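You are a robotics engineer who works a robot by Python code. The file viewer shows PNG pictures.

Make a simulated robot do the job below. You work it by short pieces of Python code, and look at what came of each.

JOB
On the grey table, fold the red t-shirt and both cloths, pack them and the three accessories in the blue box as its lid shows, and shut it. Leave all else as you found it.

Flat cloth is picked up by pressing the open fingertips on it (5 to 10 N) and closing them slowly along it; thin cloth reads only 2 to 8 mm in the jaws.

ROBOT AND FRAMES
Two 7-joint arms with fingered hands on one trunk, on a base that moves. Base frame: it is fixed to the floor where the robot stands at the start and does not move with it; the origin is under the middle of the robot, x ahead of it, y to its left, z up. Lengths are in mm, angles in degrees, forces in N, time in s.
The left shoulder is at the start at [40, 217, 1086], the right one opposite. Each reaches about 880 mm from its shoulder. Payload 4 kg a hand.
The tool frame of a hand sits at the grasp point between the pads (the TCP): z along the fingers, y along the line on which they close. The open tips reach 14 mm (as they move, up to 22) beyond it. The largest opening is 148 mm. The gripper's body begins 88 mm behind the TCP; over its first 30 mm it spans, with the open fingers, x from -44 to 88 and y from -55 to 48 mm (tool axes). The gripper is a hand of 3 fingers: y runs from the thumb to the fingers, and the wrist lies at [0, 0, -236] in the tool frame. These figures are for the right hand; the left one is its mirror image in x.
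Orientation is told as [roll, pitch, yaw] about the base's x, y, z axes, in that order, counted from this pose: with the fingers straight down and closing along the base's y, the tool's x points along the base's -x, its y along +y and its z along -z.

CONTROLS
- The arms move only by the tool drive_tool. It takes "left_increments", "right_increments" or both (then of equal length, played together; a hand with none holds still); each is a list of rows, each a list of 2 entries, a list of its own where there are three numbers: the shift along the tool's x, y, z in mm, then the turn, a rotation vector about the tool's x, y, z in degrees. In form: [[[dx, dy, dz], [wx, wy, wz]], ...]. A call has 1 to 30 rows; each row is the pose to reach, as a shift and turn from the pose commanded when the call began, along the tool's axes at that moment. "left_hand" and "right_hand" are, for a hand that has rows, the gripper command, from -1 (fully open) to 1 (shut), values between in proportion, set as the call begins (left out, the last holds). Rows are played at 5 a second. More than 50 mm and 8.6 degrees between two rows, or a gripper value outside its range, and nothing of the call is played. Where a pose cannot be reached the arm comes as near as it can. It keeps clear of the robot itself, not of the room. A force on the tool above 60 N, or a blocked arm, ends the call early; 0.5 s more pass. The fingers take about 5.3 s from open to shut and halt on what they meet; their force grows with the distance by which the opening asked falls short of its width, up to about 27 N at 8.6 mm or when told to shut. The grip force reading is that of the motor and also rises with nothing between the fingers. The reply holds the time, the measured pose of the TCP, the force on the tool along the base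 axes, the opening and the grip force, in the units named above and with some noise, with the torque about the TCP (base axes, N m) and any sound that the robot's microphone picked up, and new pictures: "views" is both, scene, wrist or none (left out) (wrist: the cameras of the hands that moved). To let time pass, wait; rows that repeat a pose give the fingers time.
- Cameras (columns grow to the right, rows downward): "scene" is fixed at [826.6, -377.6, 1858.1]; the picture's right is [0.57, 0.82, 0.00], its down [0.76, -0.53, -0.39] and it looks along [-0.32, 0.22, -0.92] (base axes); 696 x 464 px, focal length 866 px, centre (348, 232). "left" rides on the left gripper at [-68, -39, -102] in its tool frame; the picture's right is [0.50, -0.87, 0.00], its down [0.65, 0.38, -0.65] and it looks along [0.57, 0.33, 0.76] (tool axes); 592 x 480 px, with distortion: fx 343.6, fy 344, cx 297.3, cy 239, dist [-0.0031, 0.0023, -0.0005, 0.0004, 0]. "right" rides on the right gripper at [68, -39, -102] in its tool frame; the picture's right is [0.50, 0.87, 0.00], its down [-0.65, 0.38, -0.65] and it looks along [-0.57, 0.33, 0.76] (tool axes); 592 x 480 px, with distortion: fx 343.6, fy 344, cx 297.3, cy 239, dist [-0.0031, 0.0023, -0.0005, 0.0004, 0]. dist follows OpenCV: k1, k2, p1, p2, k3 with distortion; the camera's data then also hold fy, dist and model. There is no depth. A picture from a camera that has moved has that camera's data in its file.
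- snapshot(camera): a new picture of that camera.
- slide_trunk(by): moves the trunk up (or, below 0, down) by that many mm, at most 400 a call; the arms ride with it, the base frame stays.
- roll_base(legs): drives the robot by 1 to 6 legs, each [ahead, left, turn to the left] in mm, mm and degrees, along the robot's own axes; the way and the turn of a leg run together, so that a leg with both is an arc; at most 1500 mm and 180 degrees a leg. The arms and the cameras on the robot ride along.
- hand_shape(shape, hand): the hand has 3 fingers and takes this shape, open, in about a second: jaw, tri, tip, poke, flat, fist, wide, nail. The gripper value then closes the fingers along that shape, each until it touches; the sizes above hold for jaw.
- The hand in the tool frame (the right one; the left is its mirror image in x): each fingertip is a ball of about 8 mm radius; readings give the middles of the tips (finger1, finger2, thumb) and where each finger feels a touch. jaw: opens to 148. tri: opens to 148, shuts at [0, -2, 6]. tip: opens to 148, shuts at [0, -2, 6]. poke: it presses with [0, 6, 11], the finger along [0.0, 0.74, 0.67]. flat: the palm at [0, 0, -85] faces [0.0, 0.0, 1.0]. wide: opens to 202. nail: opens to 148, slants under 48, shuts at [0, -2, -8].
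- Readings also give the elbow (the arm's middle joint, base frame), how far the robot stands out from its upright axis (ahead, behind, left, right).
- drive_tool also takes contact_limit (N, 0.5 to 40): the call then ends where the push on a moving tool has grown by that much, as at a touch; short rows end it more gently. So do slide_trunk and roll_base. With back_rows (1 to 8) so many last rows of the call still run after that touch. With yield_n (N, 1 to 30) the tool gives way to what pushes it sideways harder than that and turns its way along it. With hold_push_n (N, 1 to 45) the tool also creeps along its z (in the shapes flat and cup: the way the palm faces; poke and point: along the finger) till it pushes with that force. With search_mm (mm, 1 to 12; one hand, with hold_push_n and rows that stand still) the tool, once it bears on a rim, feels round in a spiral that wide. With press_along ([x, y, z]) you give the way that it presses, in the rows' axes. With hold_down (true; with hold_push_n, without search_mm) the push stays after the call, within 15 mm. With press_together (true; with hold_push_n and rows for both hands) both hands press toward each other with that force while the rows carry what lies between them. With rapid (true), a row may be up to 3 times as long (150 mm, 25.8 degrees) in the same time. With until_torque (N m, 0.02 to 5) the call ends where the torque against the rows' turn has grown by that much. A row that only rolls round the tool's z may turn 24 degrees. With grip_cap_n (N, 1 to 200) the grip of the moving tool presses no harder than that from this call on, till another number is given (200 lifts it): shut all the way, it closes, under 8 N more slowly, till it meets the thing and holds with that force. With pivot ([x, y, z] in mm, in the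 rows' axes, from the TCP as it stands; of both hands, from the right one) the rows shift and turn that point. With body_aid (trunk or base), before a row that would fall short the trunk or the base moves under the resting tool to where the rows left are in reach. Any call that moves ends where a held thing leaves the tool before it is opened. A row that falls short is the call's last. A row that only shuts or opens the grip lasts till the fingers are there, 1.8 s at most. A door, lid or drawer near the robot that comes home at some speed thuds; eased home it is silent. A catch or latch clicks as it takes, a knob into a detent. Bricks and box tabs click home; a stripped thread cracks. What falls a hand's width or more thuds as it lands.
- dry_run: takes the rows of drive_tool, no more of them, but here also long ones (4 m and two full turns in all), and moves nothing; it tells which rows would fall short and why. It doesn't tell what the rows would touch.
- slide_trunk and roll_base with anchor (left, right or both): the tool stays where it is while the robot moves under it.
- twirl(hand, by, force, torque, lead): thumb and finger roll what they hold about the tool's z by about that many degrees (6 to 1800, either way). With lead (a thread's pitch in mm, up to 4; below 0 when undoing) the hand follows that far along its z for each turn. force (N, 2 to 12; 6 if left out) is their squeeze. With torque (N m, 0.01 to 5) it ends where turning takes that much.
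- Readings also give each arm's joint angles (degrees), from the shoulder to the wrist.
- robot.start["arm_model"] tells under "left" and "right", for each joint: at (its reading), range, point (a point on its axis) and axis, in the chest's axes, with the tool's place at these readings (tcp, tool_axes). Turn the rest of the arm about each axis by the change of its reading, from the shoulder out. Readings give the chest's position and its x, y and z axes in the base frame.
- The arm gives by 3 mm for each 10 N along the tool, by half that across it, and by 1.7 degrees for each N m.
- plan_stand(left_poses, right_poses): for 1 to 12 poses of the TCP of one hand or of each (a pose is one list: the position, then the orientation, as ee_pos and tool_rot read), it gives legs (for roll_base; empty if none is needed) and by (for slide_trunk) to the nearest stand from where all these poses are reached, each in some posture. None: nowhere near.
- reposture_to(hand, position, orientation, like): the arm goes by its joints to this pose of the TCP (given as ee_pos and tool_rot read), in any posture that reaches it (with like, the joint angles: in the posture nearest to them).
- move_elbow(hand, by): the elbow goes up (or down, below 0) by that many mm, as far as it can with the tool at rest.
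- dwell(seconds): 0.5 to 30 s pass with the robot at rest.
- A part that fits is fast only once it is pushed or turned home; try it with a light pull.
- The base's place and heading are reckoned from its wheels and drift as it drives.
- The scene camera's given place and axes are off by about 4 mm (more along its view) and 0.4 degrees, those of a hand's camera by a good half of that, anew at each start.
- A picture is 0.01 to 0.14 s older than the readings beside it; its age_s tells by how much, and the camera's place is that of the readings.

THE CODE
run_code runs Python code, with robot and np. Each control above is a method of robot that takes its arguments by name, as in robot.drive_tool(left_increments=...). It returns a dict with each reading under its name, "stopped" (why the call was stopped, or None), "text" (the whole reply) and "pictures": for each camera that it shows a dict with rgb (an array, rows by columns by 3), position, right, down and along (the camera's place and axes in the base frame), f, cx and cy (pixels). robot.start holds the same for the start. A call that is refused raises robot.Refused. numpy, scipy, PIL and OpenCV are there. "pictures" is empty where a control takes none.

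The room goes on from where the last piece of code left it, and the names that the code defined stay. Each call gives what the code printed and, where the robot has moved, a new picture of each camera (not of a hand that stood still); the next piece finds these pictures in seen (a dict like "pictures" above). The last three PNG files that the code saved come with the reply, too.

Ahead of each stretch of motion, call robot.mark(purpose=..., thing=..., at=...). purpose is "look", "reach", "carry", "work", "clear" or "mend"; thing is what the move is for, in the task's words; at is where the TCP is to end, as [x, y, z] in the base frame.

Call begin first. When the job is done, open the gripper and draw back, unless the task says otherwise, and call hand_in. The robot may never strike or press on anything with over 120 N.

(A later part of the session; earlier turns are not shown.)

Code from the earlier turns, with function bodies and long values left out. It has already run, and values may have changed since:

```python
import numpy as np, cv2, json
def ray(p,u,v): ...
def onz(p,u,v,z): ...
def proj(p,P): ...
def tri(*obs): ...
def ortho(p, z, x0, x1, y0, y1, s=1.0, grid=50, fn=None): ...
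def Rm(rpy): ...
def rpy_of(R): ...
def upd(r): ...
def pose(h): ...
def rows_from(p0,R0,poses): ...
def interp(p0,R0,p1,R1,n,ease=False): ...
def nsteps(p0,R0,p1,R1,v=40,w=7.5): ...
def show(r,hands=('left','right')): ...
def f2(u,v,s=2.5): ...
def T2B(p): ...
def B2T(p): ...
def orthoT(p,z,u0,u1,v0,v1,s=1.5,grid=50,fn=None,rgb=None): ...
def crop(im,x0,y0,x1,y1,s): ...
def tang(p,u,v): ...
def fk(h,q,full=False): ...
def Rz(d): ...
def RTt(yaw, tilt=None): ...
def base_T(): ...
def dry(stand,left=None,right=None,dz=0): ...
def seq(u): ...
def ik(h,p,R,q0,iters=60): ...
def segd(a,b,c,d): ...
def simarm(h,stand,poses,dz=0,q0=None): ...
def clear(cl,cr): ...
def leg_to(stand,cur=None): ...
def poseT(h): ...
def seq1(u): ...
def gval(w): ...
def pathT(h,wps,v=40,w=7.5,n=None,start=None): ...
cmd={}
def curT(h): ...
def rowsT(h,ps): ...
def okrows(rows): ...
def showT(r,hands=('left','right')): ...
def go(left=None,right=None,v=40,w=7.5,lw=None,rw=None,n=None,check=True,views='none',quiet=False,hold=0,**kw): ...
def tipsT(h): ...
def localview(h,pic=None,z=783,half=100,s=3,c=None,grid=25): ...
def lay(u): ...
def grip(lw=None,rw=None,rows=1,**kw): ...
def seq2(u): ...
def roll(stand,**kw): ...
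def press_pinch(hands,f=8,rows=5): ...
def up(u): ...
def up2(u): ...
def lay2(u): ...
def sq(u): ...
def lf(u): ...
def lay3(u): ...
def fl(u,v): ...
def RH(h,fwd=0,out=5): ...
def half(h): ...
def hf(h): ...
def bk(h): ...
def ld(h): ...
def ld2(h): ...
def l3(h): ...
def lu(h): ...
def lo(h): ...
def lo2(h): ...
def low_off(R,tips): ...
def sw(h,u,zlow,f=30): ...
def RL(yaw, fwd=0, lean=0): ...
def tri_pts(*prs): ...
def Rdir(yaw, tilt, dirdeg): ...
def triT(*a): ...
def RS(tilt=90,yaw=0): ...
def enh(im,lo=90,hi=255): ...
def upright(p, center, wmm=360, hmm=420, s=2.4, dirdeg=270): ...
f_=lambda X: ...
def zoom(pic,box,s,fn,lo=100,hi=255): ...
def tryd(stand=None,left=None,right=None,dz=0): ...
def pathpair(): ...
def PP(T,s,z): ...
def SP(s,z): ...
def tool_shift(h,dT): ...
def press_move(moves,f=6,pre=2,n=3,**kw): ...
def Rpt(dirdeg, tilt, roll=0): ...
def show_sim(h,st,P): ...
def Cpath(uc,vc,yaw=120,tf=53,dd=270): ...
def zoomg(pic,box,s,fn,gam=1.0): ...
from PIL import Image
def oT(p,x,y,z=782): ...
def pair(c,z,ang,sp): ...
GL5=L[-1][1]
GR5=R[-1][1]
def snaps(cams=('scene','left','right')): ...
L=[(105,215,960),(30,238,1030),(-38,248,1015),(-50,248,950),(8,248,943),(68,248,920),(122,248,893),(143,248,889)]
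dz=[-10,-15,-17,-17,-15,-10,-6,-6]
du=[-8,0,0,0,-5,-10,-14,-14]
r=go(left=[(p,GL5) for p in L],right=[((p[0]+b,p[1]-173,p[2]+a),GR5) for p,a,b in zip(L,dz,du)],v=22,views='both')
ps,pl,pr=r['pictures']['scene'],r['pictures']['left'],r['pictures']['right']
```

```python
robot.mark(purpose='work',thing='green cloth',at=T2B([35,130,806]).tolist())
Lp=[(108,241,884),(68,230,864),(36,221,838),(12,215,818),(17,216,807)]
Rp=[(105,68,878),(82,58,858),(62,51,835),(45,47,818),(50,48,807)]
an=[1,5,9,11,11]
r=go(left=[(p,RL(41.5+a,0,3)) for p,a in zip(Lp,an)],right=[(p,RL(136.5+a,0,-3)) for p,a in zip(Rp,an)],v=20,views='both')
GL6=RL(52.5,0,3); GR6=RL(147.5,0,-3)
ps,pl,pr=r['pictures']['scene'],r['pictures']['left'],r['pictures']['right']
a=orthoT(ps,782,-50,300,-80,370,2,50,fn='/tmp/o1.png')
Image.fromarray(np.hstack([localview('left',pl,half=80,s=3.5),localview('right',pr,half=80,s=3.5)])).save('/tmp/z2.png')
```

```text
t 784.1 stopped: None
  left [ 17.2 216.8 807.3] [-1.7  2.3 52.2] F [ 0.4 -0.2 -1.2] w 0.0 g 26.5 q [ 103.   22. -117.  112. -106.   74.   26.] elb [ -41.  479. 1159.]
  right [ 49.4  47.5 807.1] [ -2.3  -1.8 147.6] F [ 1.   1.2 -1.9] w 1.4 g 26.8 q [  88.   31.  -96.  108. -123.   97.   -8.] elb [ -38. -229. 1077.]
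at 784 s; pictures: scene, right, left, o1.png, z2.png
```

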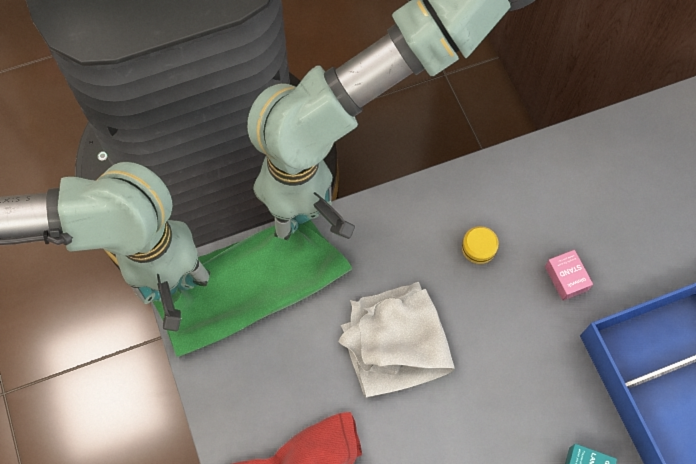

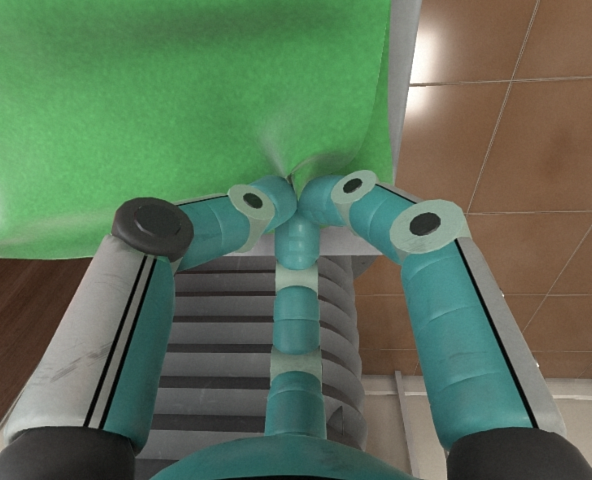

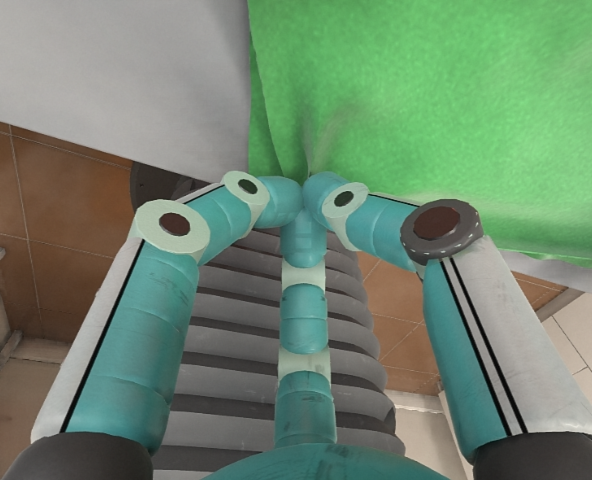

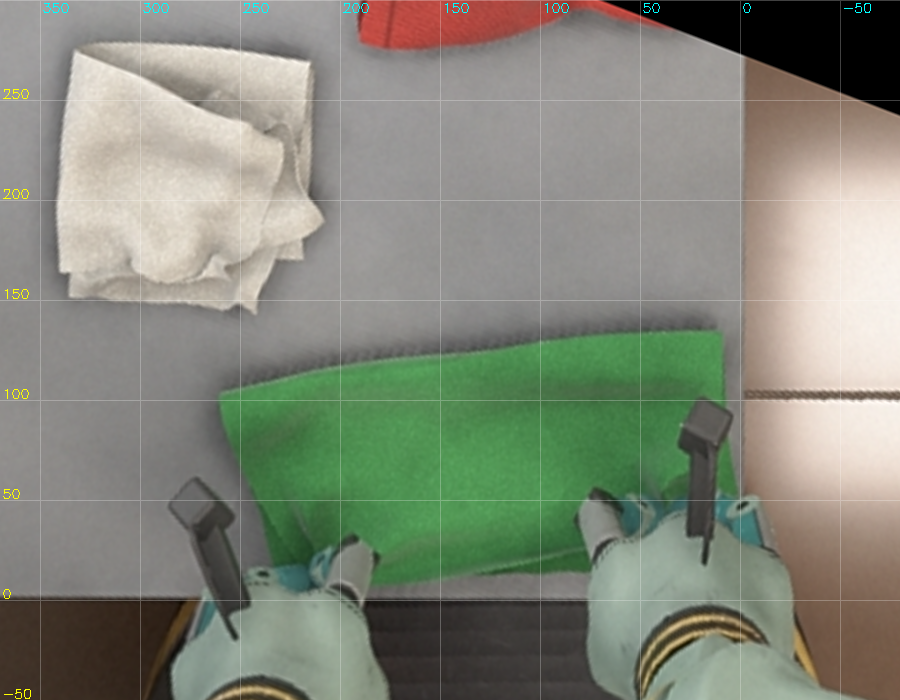

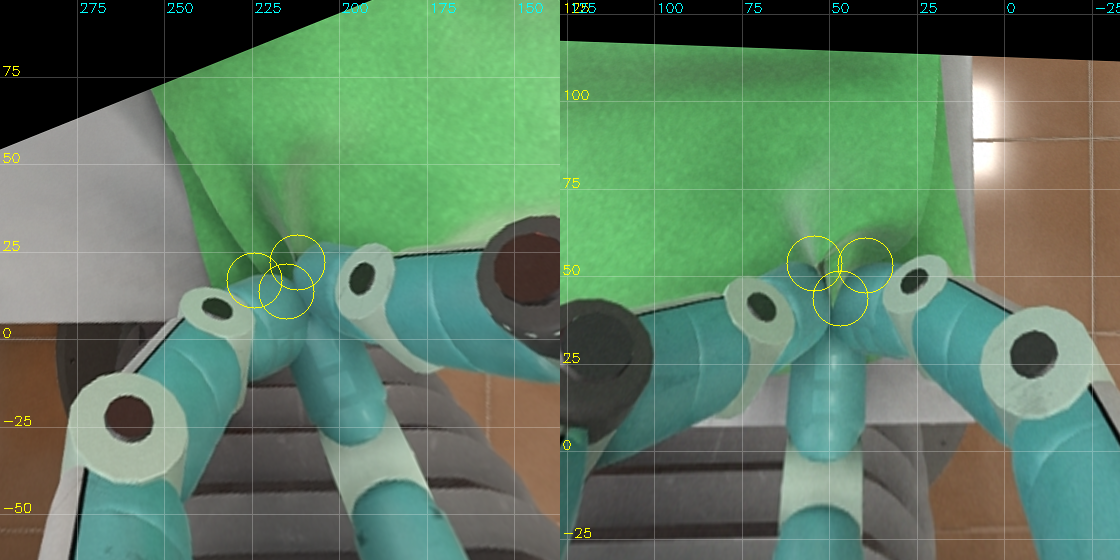

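```python
robot.mark(purpose='clear',thing='green cloth',at=T2B([50,40,900]).tolist())
grip(46,46,rows=2)
r=go(left=[((15,220,850),GL6),((10,330,930),GL6)],right=[((50,46,850),GR6),((55,40,900),GR6)],v=35,views='both')
ps,pl,pr=r['pictures']['scene'],r['pictures']['left'],r['pictures']['right']
a=orthoT(ps,782,-50,300,-80,370,2,50,fn='/tmp/o1.png')
Image.fromarray(np.hstack([localview('left',pl,half=90,s=3,c=(50,230)),localview('right',pr,half=90,s=3,c=(70,50))])).save('/tmp/z2.png')
```

```text
t 785.3 stopped: None
  left [ 17.5 216.8 807.1] [-1.6  2.3 52.2] F [ 0.3  1.2 -1.1] w 45.9 g 0.2 q [ 103.   22. -117.  112. -106.   74.   26.] elb [ -41.  478. 1159.]
  right [ 49.6  47.3 807.3] [ -2.3  -1.8 147.7] F [ 1.3 -0.3 -1.8] w 47.5 g 0.0 q [  88.   31.  -96.  108. -123.   97.   -9.] elb [ -38. -229. 1077.]
t 787.1 stopped: None
  left [ 10.1 330.7 930.3] [-1.7  2.4 52.1] F [ 0.   0.2 -0.9] w 45.9 g 0.0 q [ 120.   40. -116.  117.  -96.   86.    4.] elb [-124.  582. 1230.]
  right [ 54.8  40.1 900.1] [ -2.3  -1.7 147.7] F [ 1.1  0.3 -2.5] w 47.5 g 0.1 q [  97.   32.  -91.  107. -117.  106.  -15.] elb [ -42. -235. 1132.]
at 787 s; pictures: scene, right, left, o1.png, z2.png
```

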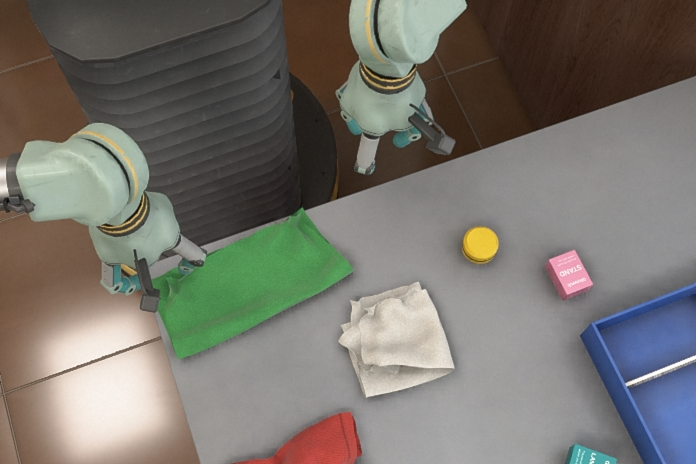

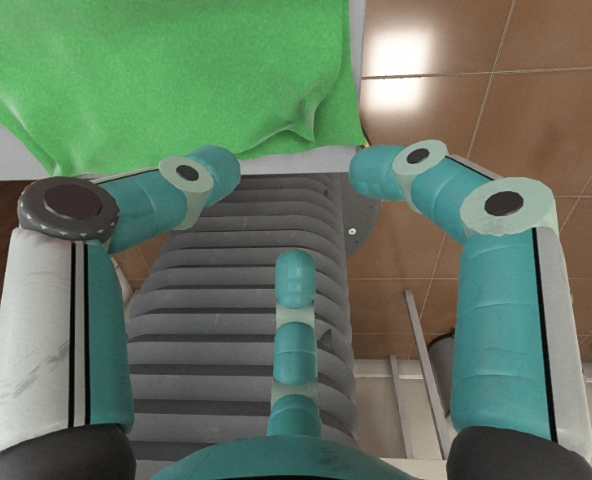

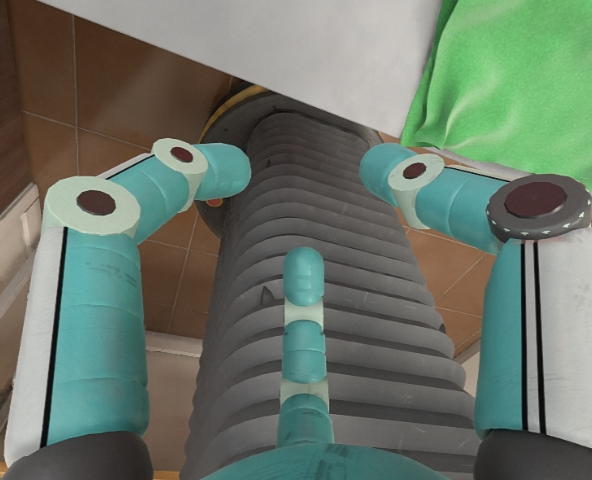

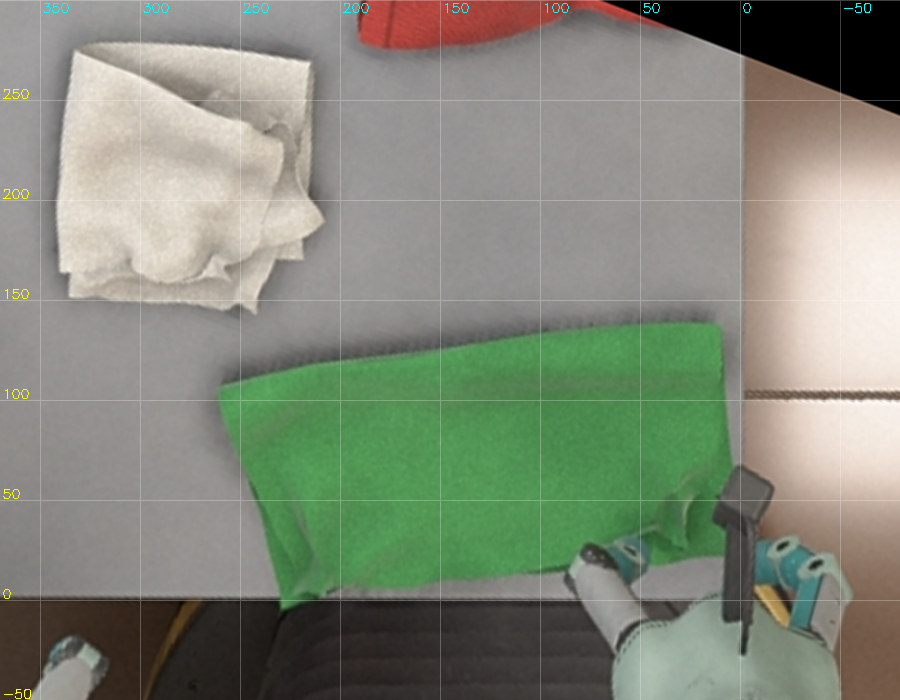

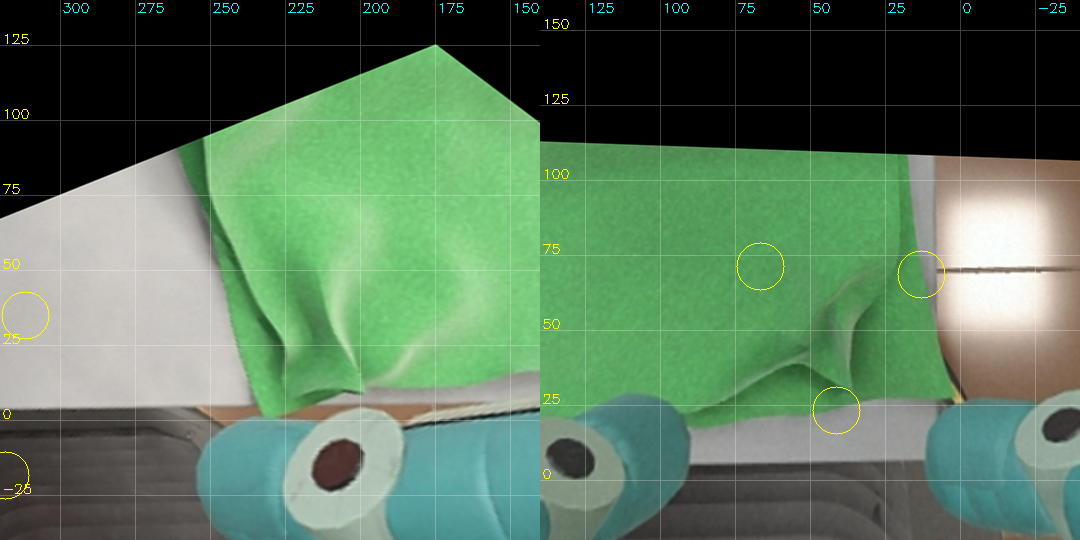

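```python
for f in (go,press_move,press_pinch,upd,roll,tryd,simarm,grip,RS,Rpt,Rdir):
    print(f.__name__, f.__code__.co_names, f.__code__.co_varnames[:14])
print(cmd.keys())
print(RS().round(2), Rpt(90,45).round(2), Rpt(90,0).round(2), Rpt(90,-30).round(2), RL(-90).round(2), RL(0).round(2))
seq=[((80,-70,830),RS(70)),((80,-50,790),RS()),((80,-12,790),RS()),((80,0,840),RS(65)),((80,50,890),RS(30)),((80,110,900),RS(0)),((80,160,860),RS(-20)),((80,185,820),RS(-30))]
print(tryd(None,right=seq))
show_sim('right',base_T(),seq)
```

```text
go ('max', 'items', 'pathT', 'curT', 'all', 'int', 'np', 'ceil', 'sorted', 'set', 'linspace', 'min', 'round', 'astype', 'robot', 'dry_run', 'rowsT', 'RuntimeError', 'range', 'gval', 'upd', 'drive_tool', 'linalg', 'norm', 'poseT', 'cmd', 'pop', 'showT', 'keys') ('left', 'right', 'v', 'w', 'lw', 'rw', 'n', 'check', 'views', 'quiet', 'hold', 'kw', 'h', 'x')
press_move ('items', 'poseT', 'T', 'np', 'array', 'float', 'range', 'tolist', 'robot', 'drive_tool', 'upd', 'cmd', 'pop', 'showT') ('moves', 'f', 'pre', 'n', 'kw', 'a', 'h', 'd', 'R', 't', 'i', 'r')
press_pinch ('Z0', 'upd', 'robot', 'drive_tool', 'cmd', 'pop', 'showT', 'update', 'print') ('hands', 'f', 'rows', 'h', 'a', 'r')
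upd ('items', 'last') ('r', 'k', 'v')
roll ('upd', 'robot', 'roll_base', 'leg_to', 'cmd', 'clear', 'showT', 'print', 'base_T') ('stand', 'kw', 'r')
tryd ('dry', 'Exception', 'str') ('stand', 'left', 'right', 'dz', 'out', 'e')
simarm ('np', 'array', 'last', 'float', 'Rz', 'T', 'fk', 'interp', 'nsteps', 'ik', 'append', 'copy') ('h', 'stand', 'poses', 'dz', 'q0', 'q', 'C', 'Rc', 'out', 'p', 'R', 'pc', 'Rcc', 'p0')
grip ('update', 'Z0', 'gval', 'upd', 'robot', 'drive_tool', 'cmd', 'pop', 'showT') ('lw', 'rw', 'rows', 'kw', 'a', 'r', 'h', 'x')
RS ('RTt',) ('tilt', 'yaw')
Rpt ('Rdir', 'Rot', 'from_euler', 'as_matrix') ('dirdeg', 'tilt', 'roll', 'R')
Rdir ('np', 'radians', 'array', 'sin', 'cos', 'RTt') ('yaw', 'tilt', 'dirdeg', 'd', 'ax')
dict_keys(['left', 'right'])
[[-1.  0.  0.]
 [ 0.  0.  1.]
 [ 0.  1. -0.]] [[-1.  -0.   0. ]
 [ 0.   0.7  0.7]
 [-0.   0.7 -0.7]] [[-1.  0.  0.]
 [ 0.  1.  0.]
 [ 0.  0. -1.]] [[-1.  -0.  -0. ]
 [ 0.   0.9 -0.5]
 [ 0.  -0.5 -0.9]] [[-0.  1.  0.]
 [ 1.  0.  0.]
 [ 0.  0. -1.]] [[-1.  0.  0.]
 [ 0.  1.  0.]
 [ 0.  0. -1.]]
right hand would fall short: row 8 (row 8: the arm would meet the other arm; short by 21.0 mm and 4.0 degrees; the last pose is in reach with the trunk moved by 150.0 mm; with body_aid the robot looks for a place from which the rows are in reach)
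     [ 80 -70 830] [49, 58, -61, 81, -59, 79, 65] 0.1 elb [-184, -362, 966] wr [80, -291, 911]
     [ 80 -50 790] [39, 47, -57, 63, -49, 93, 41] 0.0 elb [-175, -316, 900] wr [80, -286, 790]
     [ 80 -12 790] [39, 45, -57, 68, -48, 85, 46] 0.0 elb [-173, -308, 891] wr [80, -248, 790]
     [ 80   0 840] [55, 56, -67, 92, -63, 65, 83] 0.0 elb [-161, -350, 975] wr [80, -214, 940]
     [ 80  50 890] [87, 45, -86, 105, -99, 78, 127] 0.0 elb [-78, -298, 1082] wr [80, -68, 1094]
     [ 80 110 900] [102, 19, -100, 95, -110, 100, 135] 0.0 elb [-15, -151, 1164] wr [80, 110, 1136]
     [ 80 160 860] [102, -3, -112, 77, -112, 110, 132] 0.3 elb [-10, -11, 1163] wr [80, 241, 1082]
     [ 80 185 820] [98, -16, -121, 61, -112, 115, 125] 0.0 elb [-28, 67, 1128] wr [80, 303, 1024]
at 787 s; pictures: scene
```

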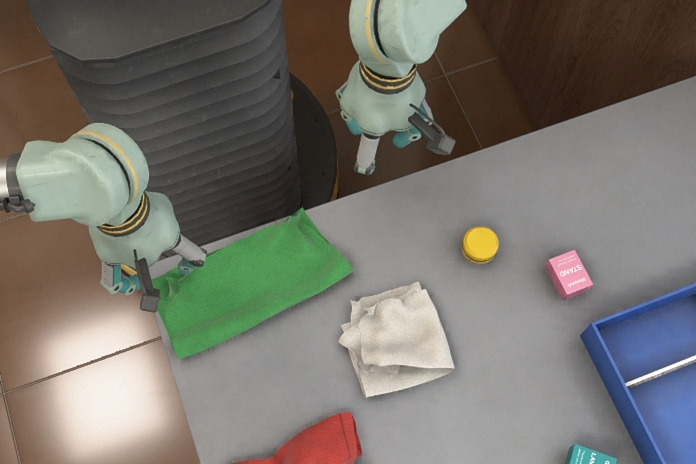

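```python
from scipy.spatial.transform import Rotation as Rot
def pdrag(h,steps,f=4.5,pre=3,vmax=12,wmax=4,views='none',**kw):
    # steps: cumulative (du,dv,dyaw) waypoints in the table frame
    p,R=poseT(h); rows=[[[0,0,0],[0,0,0]]]*pre; prev=np.zeros(3)
    for s in steps:
        s=np.array(s,float); n=int(max(1,np.ceil(max(np.linalg.norm((s-prev)[:2])/vmax,abs(s[2]-prev[2])/wmax))))
        for i in range(1,n+1):
            x=prev+(s-prev)*i/n
            rows.append([(R.T@np.array([x[0],x[1],0])).tolist(),(R.T@np.array([0,0,x[2]])).tolist()])
        prev=s
    assert len(rows)<=30,len(rows)
    r=robot.drive_tool(**{h+'_increments':rows},hold_push_n=f,views=views,**kw)
    upd(r); cmd.pop(h,None); showT(r,[h])
    return r
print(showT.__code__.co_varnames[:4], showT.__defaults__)
robot.mark(purpose='reach',thing='green cloth',at=T2B([68,120,800]).tolist())
r=go(left=[((-20,500,1000),RL(50,0,3))],right=[((62,90,880),RL(70)),((68,120,835),RL(15)),((68,120,801),RL(7))],rw=80,v=35,w=8,views='both')
print(tipsT('right'))
Image.fromarray(localview('right',r['pictures']['right'],half=90,s=4)).save('/tmp/z2.png')
```

```text
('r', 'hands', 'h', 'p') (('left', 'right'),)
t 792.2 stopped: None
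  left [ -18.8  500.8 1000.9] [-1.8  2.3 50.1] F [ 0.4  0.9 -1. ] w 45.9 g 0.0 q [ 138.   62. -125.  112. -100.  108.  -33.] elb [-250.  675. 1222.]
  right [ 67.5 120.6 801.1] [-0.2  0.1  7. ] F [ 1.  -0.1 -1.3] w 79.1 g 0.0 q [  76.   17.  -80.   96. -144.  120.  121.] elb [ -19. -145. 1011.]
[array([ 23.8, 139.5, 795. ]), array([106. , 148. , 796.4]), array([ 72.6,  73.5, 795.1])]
at 792 s; pictures: scene, right, left, z2.png
```

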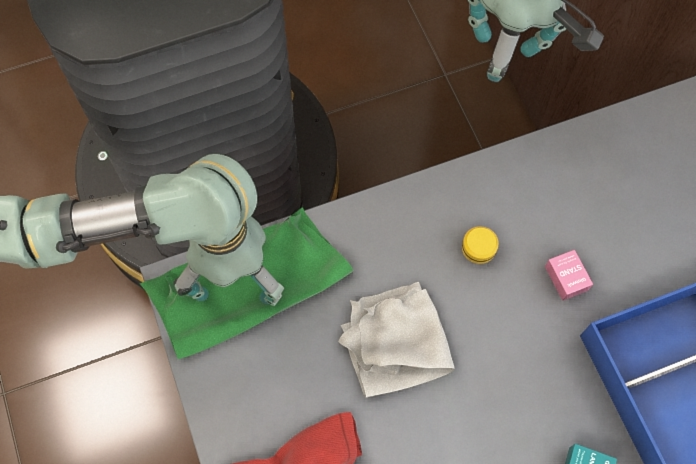

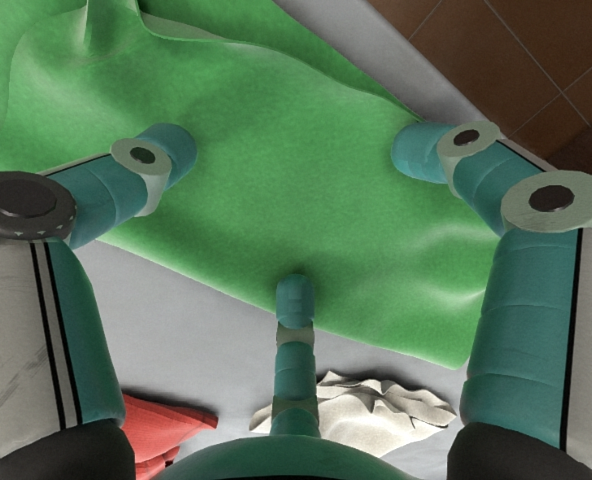

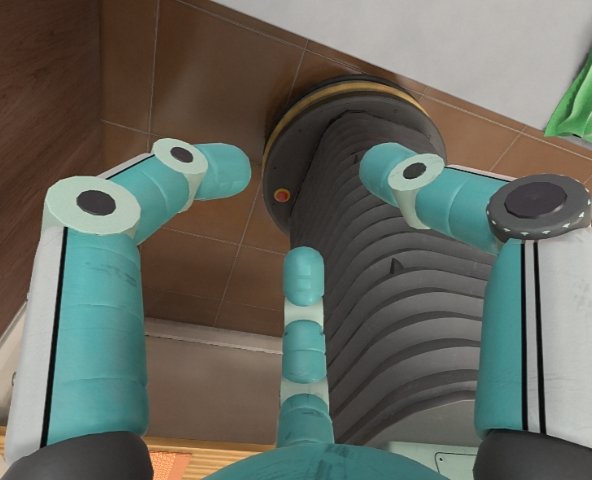

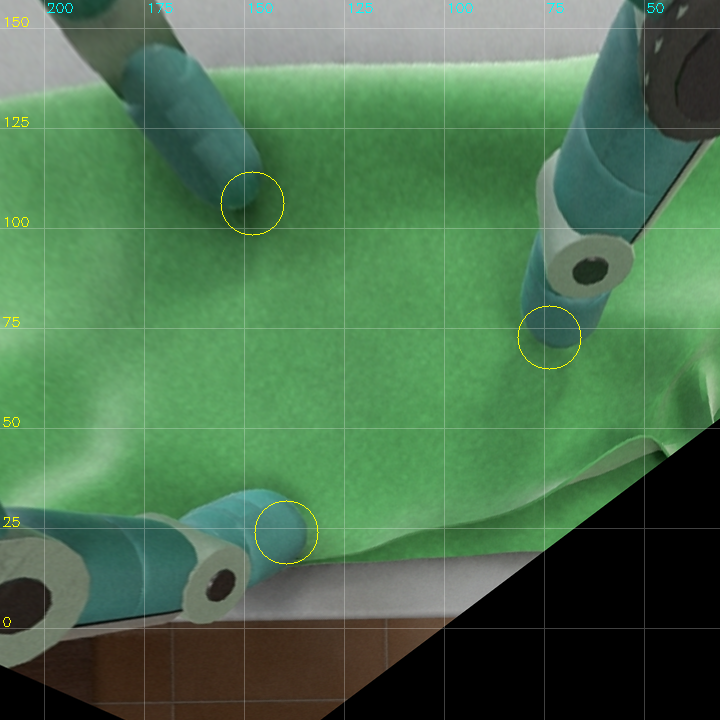

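```python
robot.mark(purpose='work',thing='green cloth',at=T2B([90,72,797]).tolist())
go(right=[((72,120,797.5),RL(7))],n=1,quiet=True)
r=pdrag('right',[(17,-48,-7)],f=4.5,pre=4,vmax=8)
p=poseT('right')[0]
robot.mark(purpose='reach',thing='green cloth',at=T2B([85,-60,792]).tolist())
r=go(right=[((p[0],p[1],835),RL(0)),((85,0,870),RS(30)),((85,-70,845),RS(65))],v=35,w=8,views='both')
ps=r['pictures']['scene']
a=orthoT(ps,782,-50,300,-80,370,2,50,fn='/tmp/o1.png')
```

```text
t 795.8 stopped: None
  right [ 88.3  72.8 796.2] [0.1 0.2 0.3] F [-0.1  1.6  4.6] w 80.2 g 0.0 q [  75.   23.  -78.   96. -143.  119.  121.] elb [ -30. -183. 1009.]
t 798.8 stopped: None
  right [ 84.7 -72.5 842.5] [64.8 -0.2 -0.1] F [ 1.9 -0.9 -2.8] w 79.7 g 0.0 q [ 38.  50. -31.  85. -88.  94.  77.] elb [-192. -341.  915.]
at 799 s; pictures: scene, right, o1.png
```

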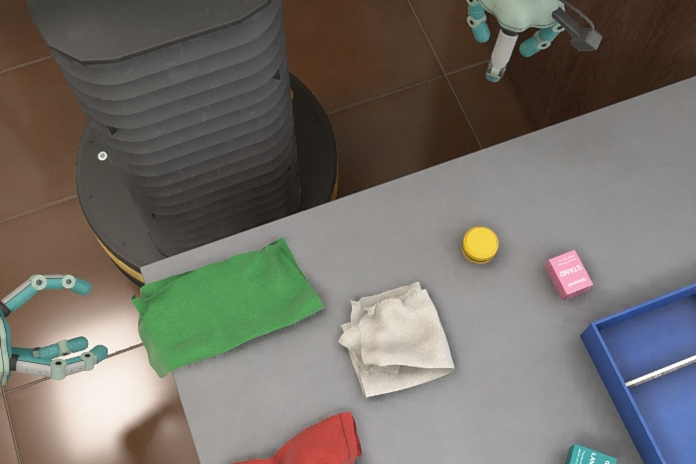

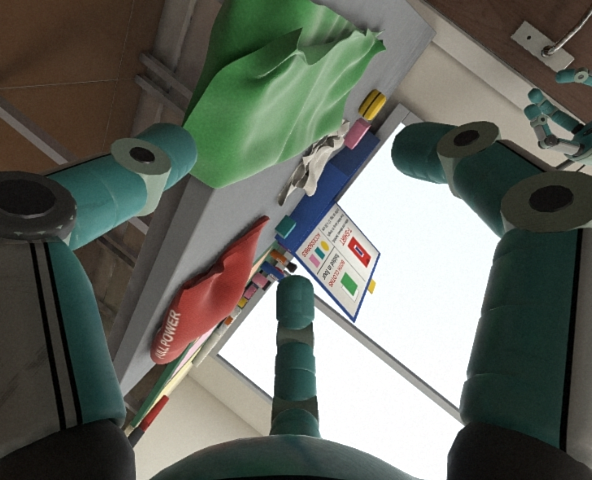

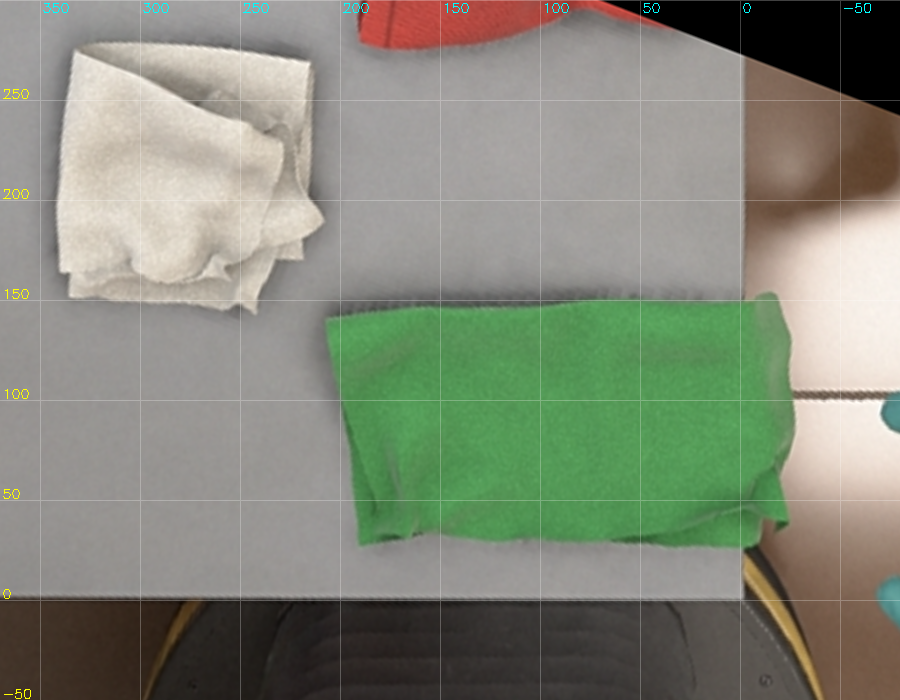

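```python
pr0=seen['right']
r=go(right=[((88,-72,785),RS(90))],v=25,w=7,views='both')
pr=r['pictures']['right']; ps=r['pictures']['scene']
def upright(p,half=(300,220),s=1.0,fn=None,look=None,f=500):
    # re-render a hand picture as if from a level camera aimed at a table point
    import cv2
    C=np.array(p['position'],float); L=T2B(look)-C; L/=np.linalg.norm(L)
    rt=np.cross(L,[0,0,1]); rt/=np.linalg.norm(rt); dn=np.cross(L,rt)
    xs,ys=np.meshgrid(np.arange(-half[0],half[0]),np.arange(-half[1],half[1]))
    D=L[None,None]+rt[None,None]*xs[...,None]/f+dn[None,None]*ys[...,None]/f
    z=D@np.array(p['along']); x=D@np.array(p['right'])/z*p['f']+p['cx']; y=D@np.array(p['down'])/z*p['f']+p['cy']
    x[z<=0]=-1
    im=cv2.remap(np.ascontiguousarray(p['rgb']),x.astype('f4'),y.astype('f4'),cv2.INTER_CUBIC)
    if fn: Image.fromarray(im).save(fn)
    return im
upright(pr,(450,300),fn='/tmp/z1.png',look=[88,0,775],f=750)
upright(pr0,(450,300),fn='/tmp/z2.png',look=[88,0,775],f=750)
print(B2T(pr['position']),B2T(pr0['position']),tipsT('right'))
```

```text
t 800.8 stopped: None
  right [ 87.8 -73.9 781.9] [89.8 -0.2 -0.1] F [ 2.4 -2.1 -2.5] w 79.7 g 0.1 q [ 33.  40. -31.  57. -76. 108.  43.] elb [-185. -290.  861.]
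[  19.2 -175.6  743. ] [  16.2 -181.1  850.4] [array([ 46.8, -67.1, 805.9]), array([128.7, -68.5, 806.5]), array([ 87.3, -67.9, 734.6])]
at 801 s; pictures: scene, right, z1.png, z2.png
```

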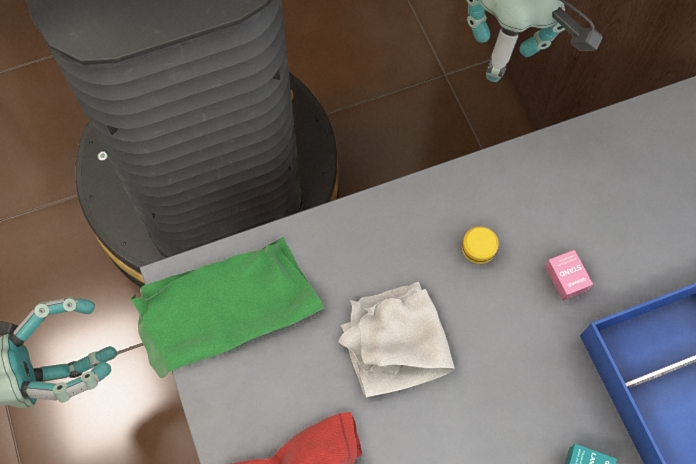

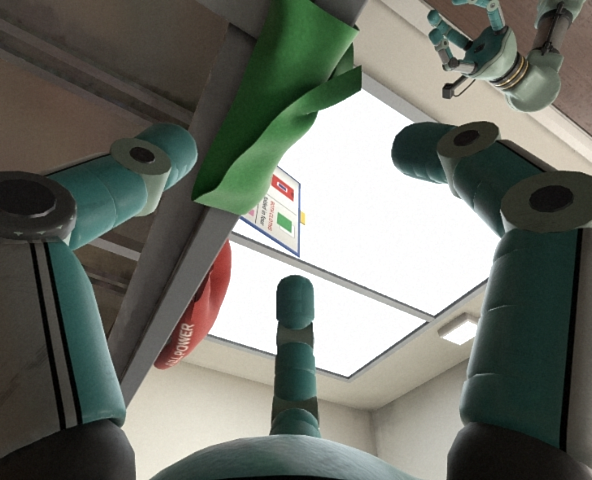

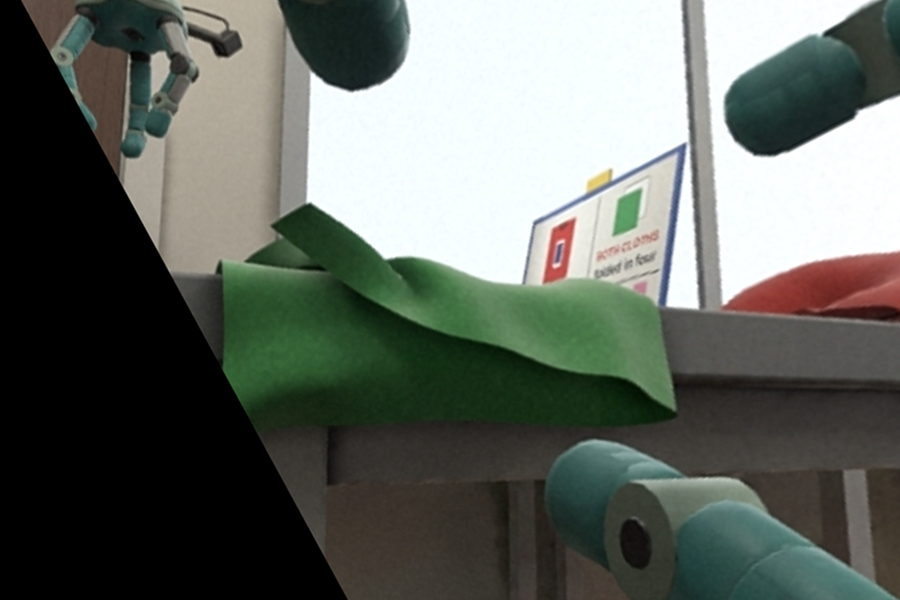

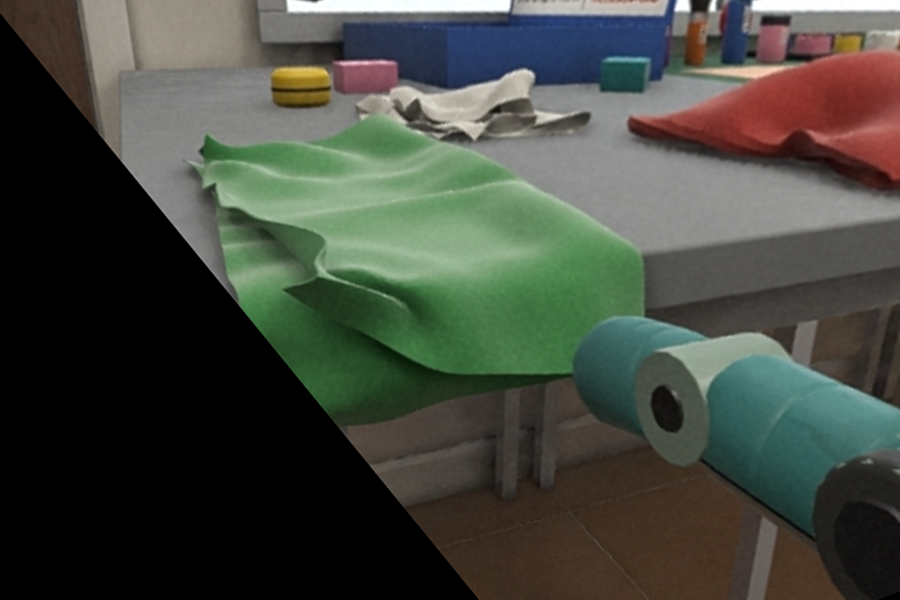

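```python
def uray(p,x,y,look=[88,0,775],f=750,half=(450,300)):
    C=np.array(p['position'],float); L=T2B(look)-C; L/=np.linalg.norm(L)
    rt=np.cross(L,[0,0,1]); rt/=np.linalg.norm(rt); dn=np.cross(L,rt)
    D=L+rt*(x-half[0])/f+dn*(y-half[1])/f
    a=B2T(C); b=B2T(C+D)-a
    return a,b/np.linalg.norm(b)
def atv(ray,v): a,b=ray; return (a+b*(v-a[1])/b[1]).round(1)
for nm,p,pts in [('low',pr,[(300,426),(450,424),(560,424),(676,414)]),('high',pr0,[(350,426),(400,417),(450,395),(520,386),(572,375)])]:
    for x,y in pts:
        print(nm,(x,y),[tuple(atv(uray(p,x,y),v)[[0,2]].tolist()) for v in (-20,-10,0,10)])
print('top layer edge')
for nm,p,pts in [('low',pr,[(272,225),(400,315),(470,340),(560,372)]),('high',pr0,[(284,290),(380,342),(440,373),(520,374)])]:
    for x,y in pts:
        print(nm,(x,y),[tuple(atv(uray(p,x,y),v)[[0,2]].tolist()) for v in (-30,-20,-10)])
print('table top edge / lower edge / apron lower')
for nm,p,pts in [('low',pr,[(750,312),(750,378),(750,387),(750,472)]),('high',pr0,[(750,235),(750,292),(750,325)])]:
    for x,y in pts:
        print(nm,(x,y),[tuple(atv(uray(p,x,y),v)[[0,2]].tolist()) for v in (0,8,20,30,40)])
```

```text
low (300, 426) [(47.3, 743.3), (49.1, 743.3), (50.9, 743.3), (52.7, 743.3)]
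low (450, 424) [(80.2, 743.7), (84.1, 743.8), (88.0, 743.8), (91.9, 743.8)]
low (560, 424) [(107.7, 743.8), (113.4, 743.8), (119.1, 743.8), (124.7, 743.9)]
low (676, 414) [(140.7, 746.3), (148.5, 746.5), (156.3, 746.7), (164.1, 746.9)]
high (350, 426) [(53.2, 753.4), (55.5, 747.4), (57.8, 741.4), (60.1, 735.3)]
high (400, 417) [(66.3, 753.2), (69.4, 747.1), (72.5, 741.1), (75.6, 735.1)]
high (450, 395) [(80.1, 756.8), (84.0, 751.0), (88.0, 745.2), (92.0, 739.4)]
high (520, 386) [(100.4, 755.5), (105.7, 749.6), (110.9, 743.7), (116.1, 737.8)]
high (572, 375) [(116.5, 755.8), (122.7, 749.9), (129.0, 744.0), (135.2, 738.2)]
top layer edge
low (272, 225) [(38.7, 782.1), (40.1, 784.8), (41.4, 787.5)]
low (400, 315) [(65.2, 765.7), (68.4, 767.3), (71.5, 768.8)]
low (470, 340) [(80.8, 761.2), (85.0, 762.5), (89.3, 763.7)]
low (560, 372) [(102.3, 755.0), (108.0, 755.9), (113.7, 756.7)]
high (284, 290) [(38.3, 795.1), (39.8, 791.5), (41.3, 787.8)]
high (380, 342) [(58.9, 779.7), (61.7, 775.0), (64.6, 770.3)]
high (440, 373) [(73.5, 769.1), (77.3, 763.7), (81.1, 758.3)]
high (520, 374) [(95.1, 764.8), (100.3, 759.1), (105.5, 753.5)]
table top edge / lower edge / apron lower
low (750, 312) [(185.4, 777.3), (192.9, 778.9), (204.3, 781.3), (213.8, 783.2), (223.2, 785.2)]
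low (750, 378) [(183.7, 757.4), (191.2, 758.1), (202.4, 759.1), (211.8, 759.9), (221.1, 760.7)]
low (750, 387) [(183.4, 754.8), (190.9, 755.3), (202.2, 756.1), (211.5, 756.8), (220.9, 757.4)]
low (750, 472) [(181.4, 730.2), (188.8, 729.6), (199.8, 728.8), (209.1, 728.0), (218.3, 727.3)]
high (750, 235) [(192.1, 782.6), (199.9, 779.6), (211.6, 775.1), (221.3, 771.4), (231.0, 767.7)]
high (750, 292) [(195.8, 762.5), (203.7, 758.6), (215.6, 752.8), (225.5, 747.9), (235.5, 743.1)]
high (750, 325) [(198.0, 750.2), (206.1, 745.7), (218.1, 739.1), (228.2, 733.5), (238.2, 728.0)]
at 801 s; pictures: none, as the robot has not moved
```

```python
robot.mark(purpose='reach',thing='green cloth',at=T2B([91,-8,800]).tolist())
th=[(-30,729),(17,730),(14,745),(3,747),(-2,754),(-2,760)]
r=go(right=[((91,v-6+1.5,z+47.3+3),RS(90)) for v,z in th],v=12,views='both')
print(tipsT('right'))
upright(r['pictures']['right'],(450,300),fn='/tmp/z1.png',look=[91,0,775],f=600)
zoom(r['pictures']['scene'],(60,230,260,400),4,'/tmp/z2.png',0)
```

```text
t 803.7 stopped: None
  right [ 91.   -7.7 807.1] [89.7 -0.2 -0.2] F [ 2.3 -1.7 -3.6] w 79.7 g 0.0 q [ 30.  36. -27.  70. -76.  96.  59.] elb [-189. -272.  842.]
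[array([ 50. ,  -0.9, 831.1]), array([131.9,  -2.3, 831.7]), array([ 90.6,  -1.8, 759.8])]
at 804 s; pictures: scene, right, z1.png, z2.png
```

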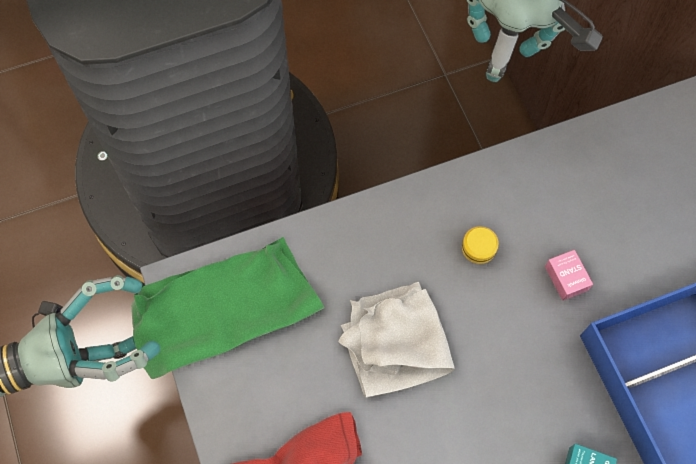

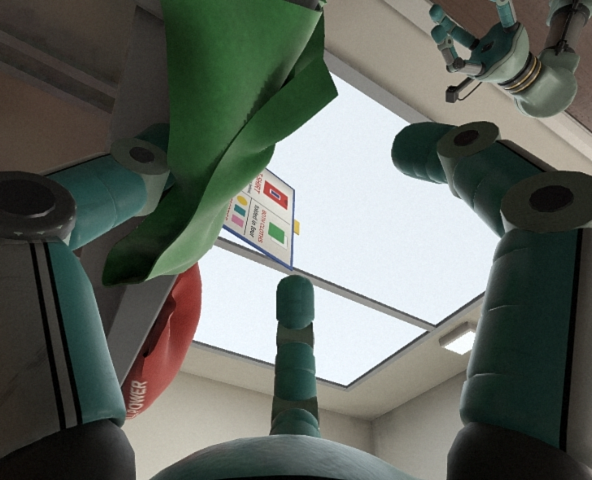

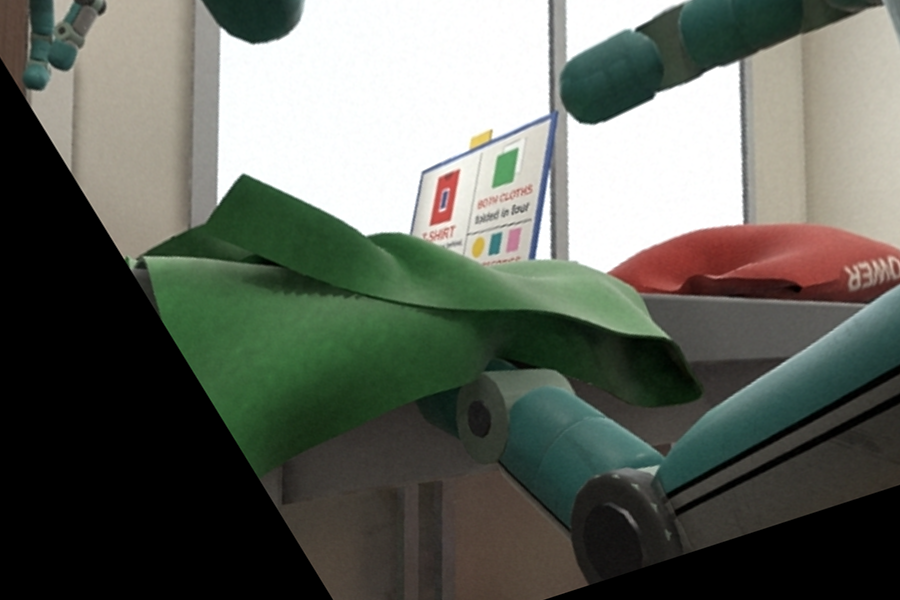

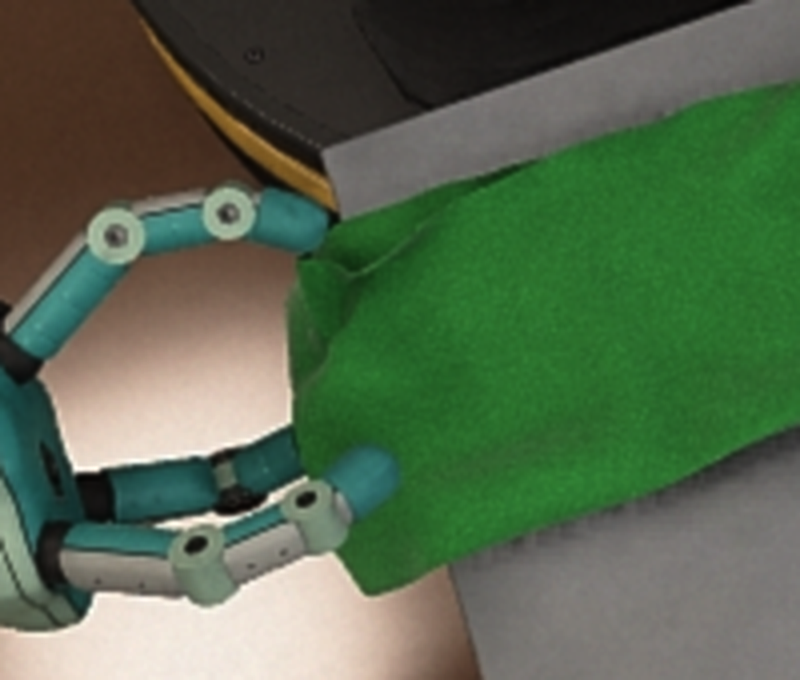

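```python
robot.mark(purpose='work',thing='green cloth',at=T2B([91,60,885]).tolist())
rows=[[[0,0,0],[0,0,0]]]*3+[[[0,-14*(i+1)/10,0],[0,0,0]] for i in range(10)]+[[[0,-14,0],[0,0,0]]]*4
r=robot.drive_tool(right_increments=rows,right_hand=1,views='wrist'); upd(r); cmd.pop('right',None); showT(r,['right'])
print(tipsT('right'))
upright(r['pictures']['right'],(450,300),fn='/tmp/z1.png',look=[91,0,785],f=600)
r=go(right=[((91,-3,830),RS(75)),((91,22,868),RS(45))],v=15,w=7,views='both')
zoom(r['pictures']['scene'],(60,180,400,420),2.6,'/tmp/z2.png',0)
```

```text
t 808.7 stopped: stopped in row 4 (right hand): the held thing left the tool; the commanded pose is now the measured one
  right [ 91.2  -8.1 796.5] [88.   0.  -0.1] F [  2.3  -2.1 -17.7] w 60.8 g 26.9 q [ 30.  36. -28.  70. -77.  95.  59.] elb [-190. -274.  843.]
[array([113.7, -18.8, 791.4]), array([ 64.5, -30.3, 775.1]), array([ 90.5,  -2.7, 758.6])]
t 810.2 stopped: stopped in row 3 (right hand): the held thing left the tool; the commanded pose is now the measured one
  right [ 90.7  -2.  806.1] [79.6 -0.5 -0.2] F [  6.    1.1 -30.4] w 61.0 g 27.3 q [ 31.  39. -29.  79. -81.  89.  70.] elb [-190. -290.  857.]
at 810 s; pictures: scene, right, z1.png, z2.png
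```

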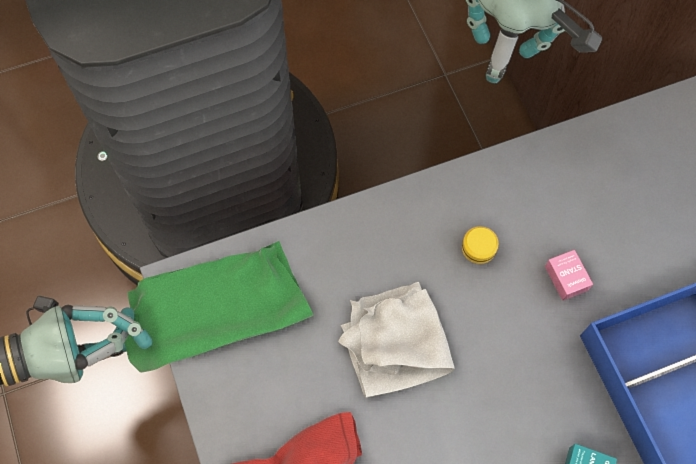

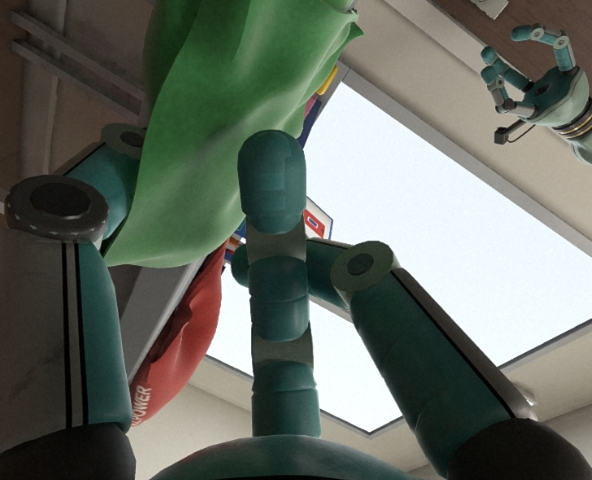

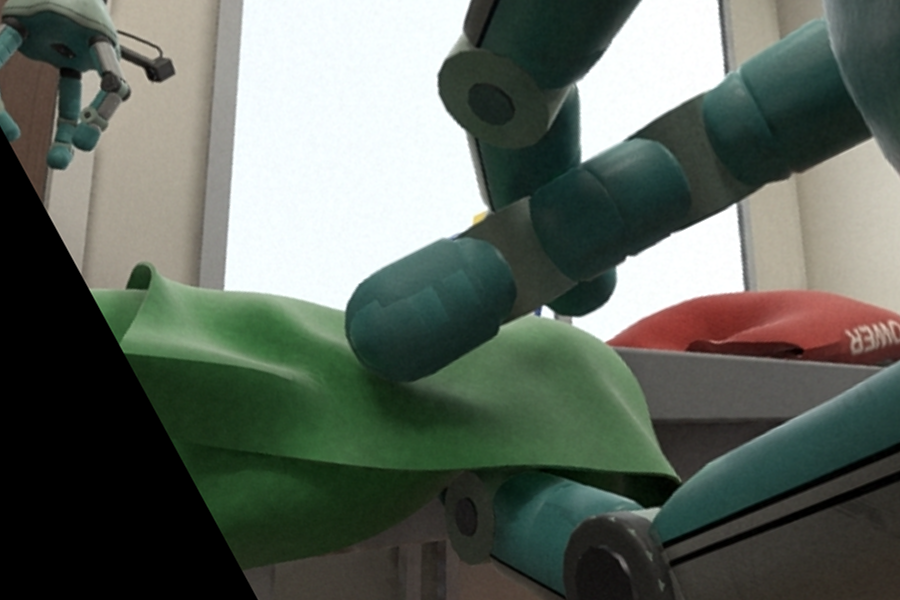

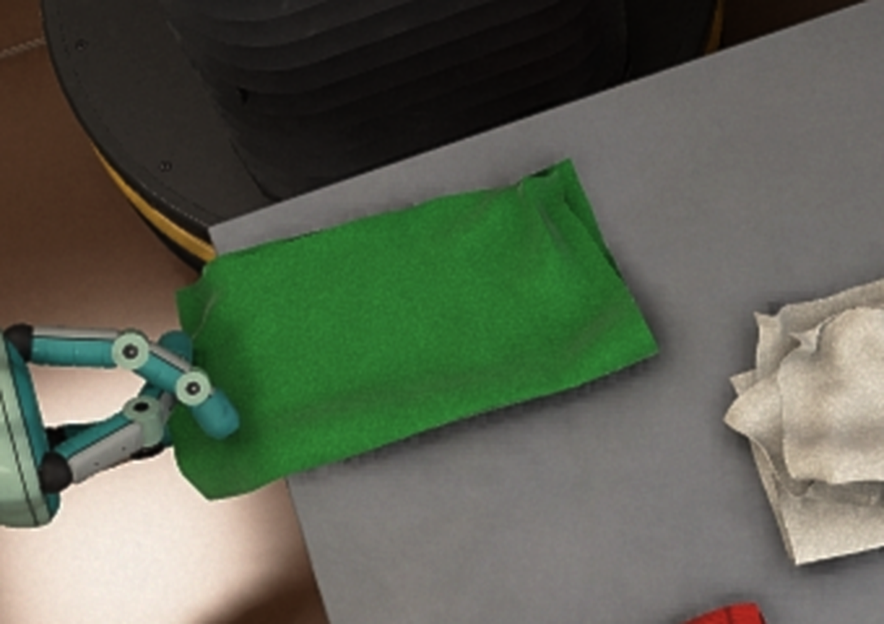

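```python
robot.mark(purpose='mend',thing='green cloth',at=T2B([91,-16,800]).tolist())
print(tipsT('right'))
r=grip(None,80,rows=3)
print(tipsT('right'), poseT('right')[0])
S=snaps(('right',))
upright(S['right'],(450,300),fn='/tmp/z1.png',look=[91,0,775],f=600)
```

```text
[array([113.3, -13.4, 802.8]), array([ 64.2, -27.1, 787.9]), array([ 91.1,  -1.8, 760. ])]
t 812.3 stopped: None
  right [ 89.8  -0.8 807. ] [79.5 -0.4 -0.1] F [ 1.7 -1.4 -2.8] w 79.9 g 0.1 q [ 32.  39. -30.  79. -81.  89.  70.] elb [-188. -289.  857.]
[array([ 48.4,   9.3, 829.5]), array([132. ,   9.2, 830. ]), array([ 89.3,  -4. , 758.9])] [ 89.8  -0.8 807. ]
at 812 s; pictures: scene, right, z1.png
```

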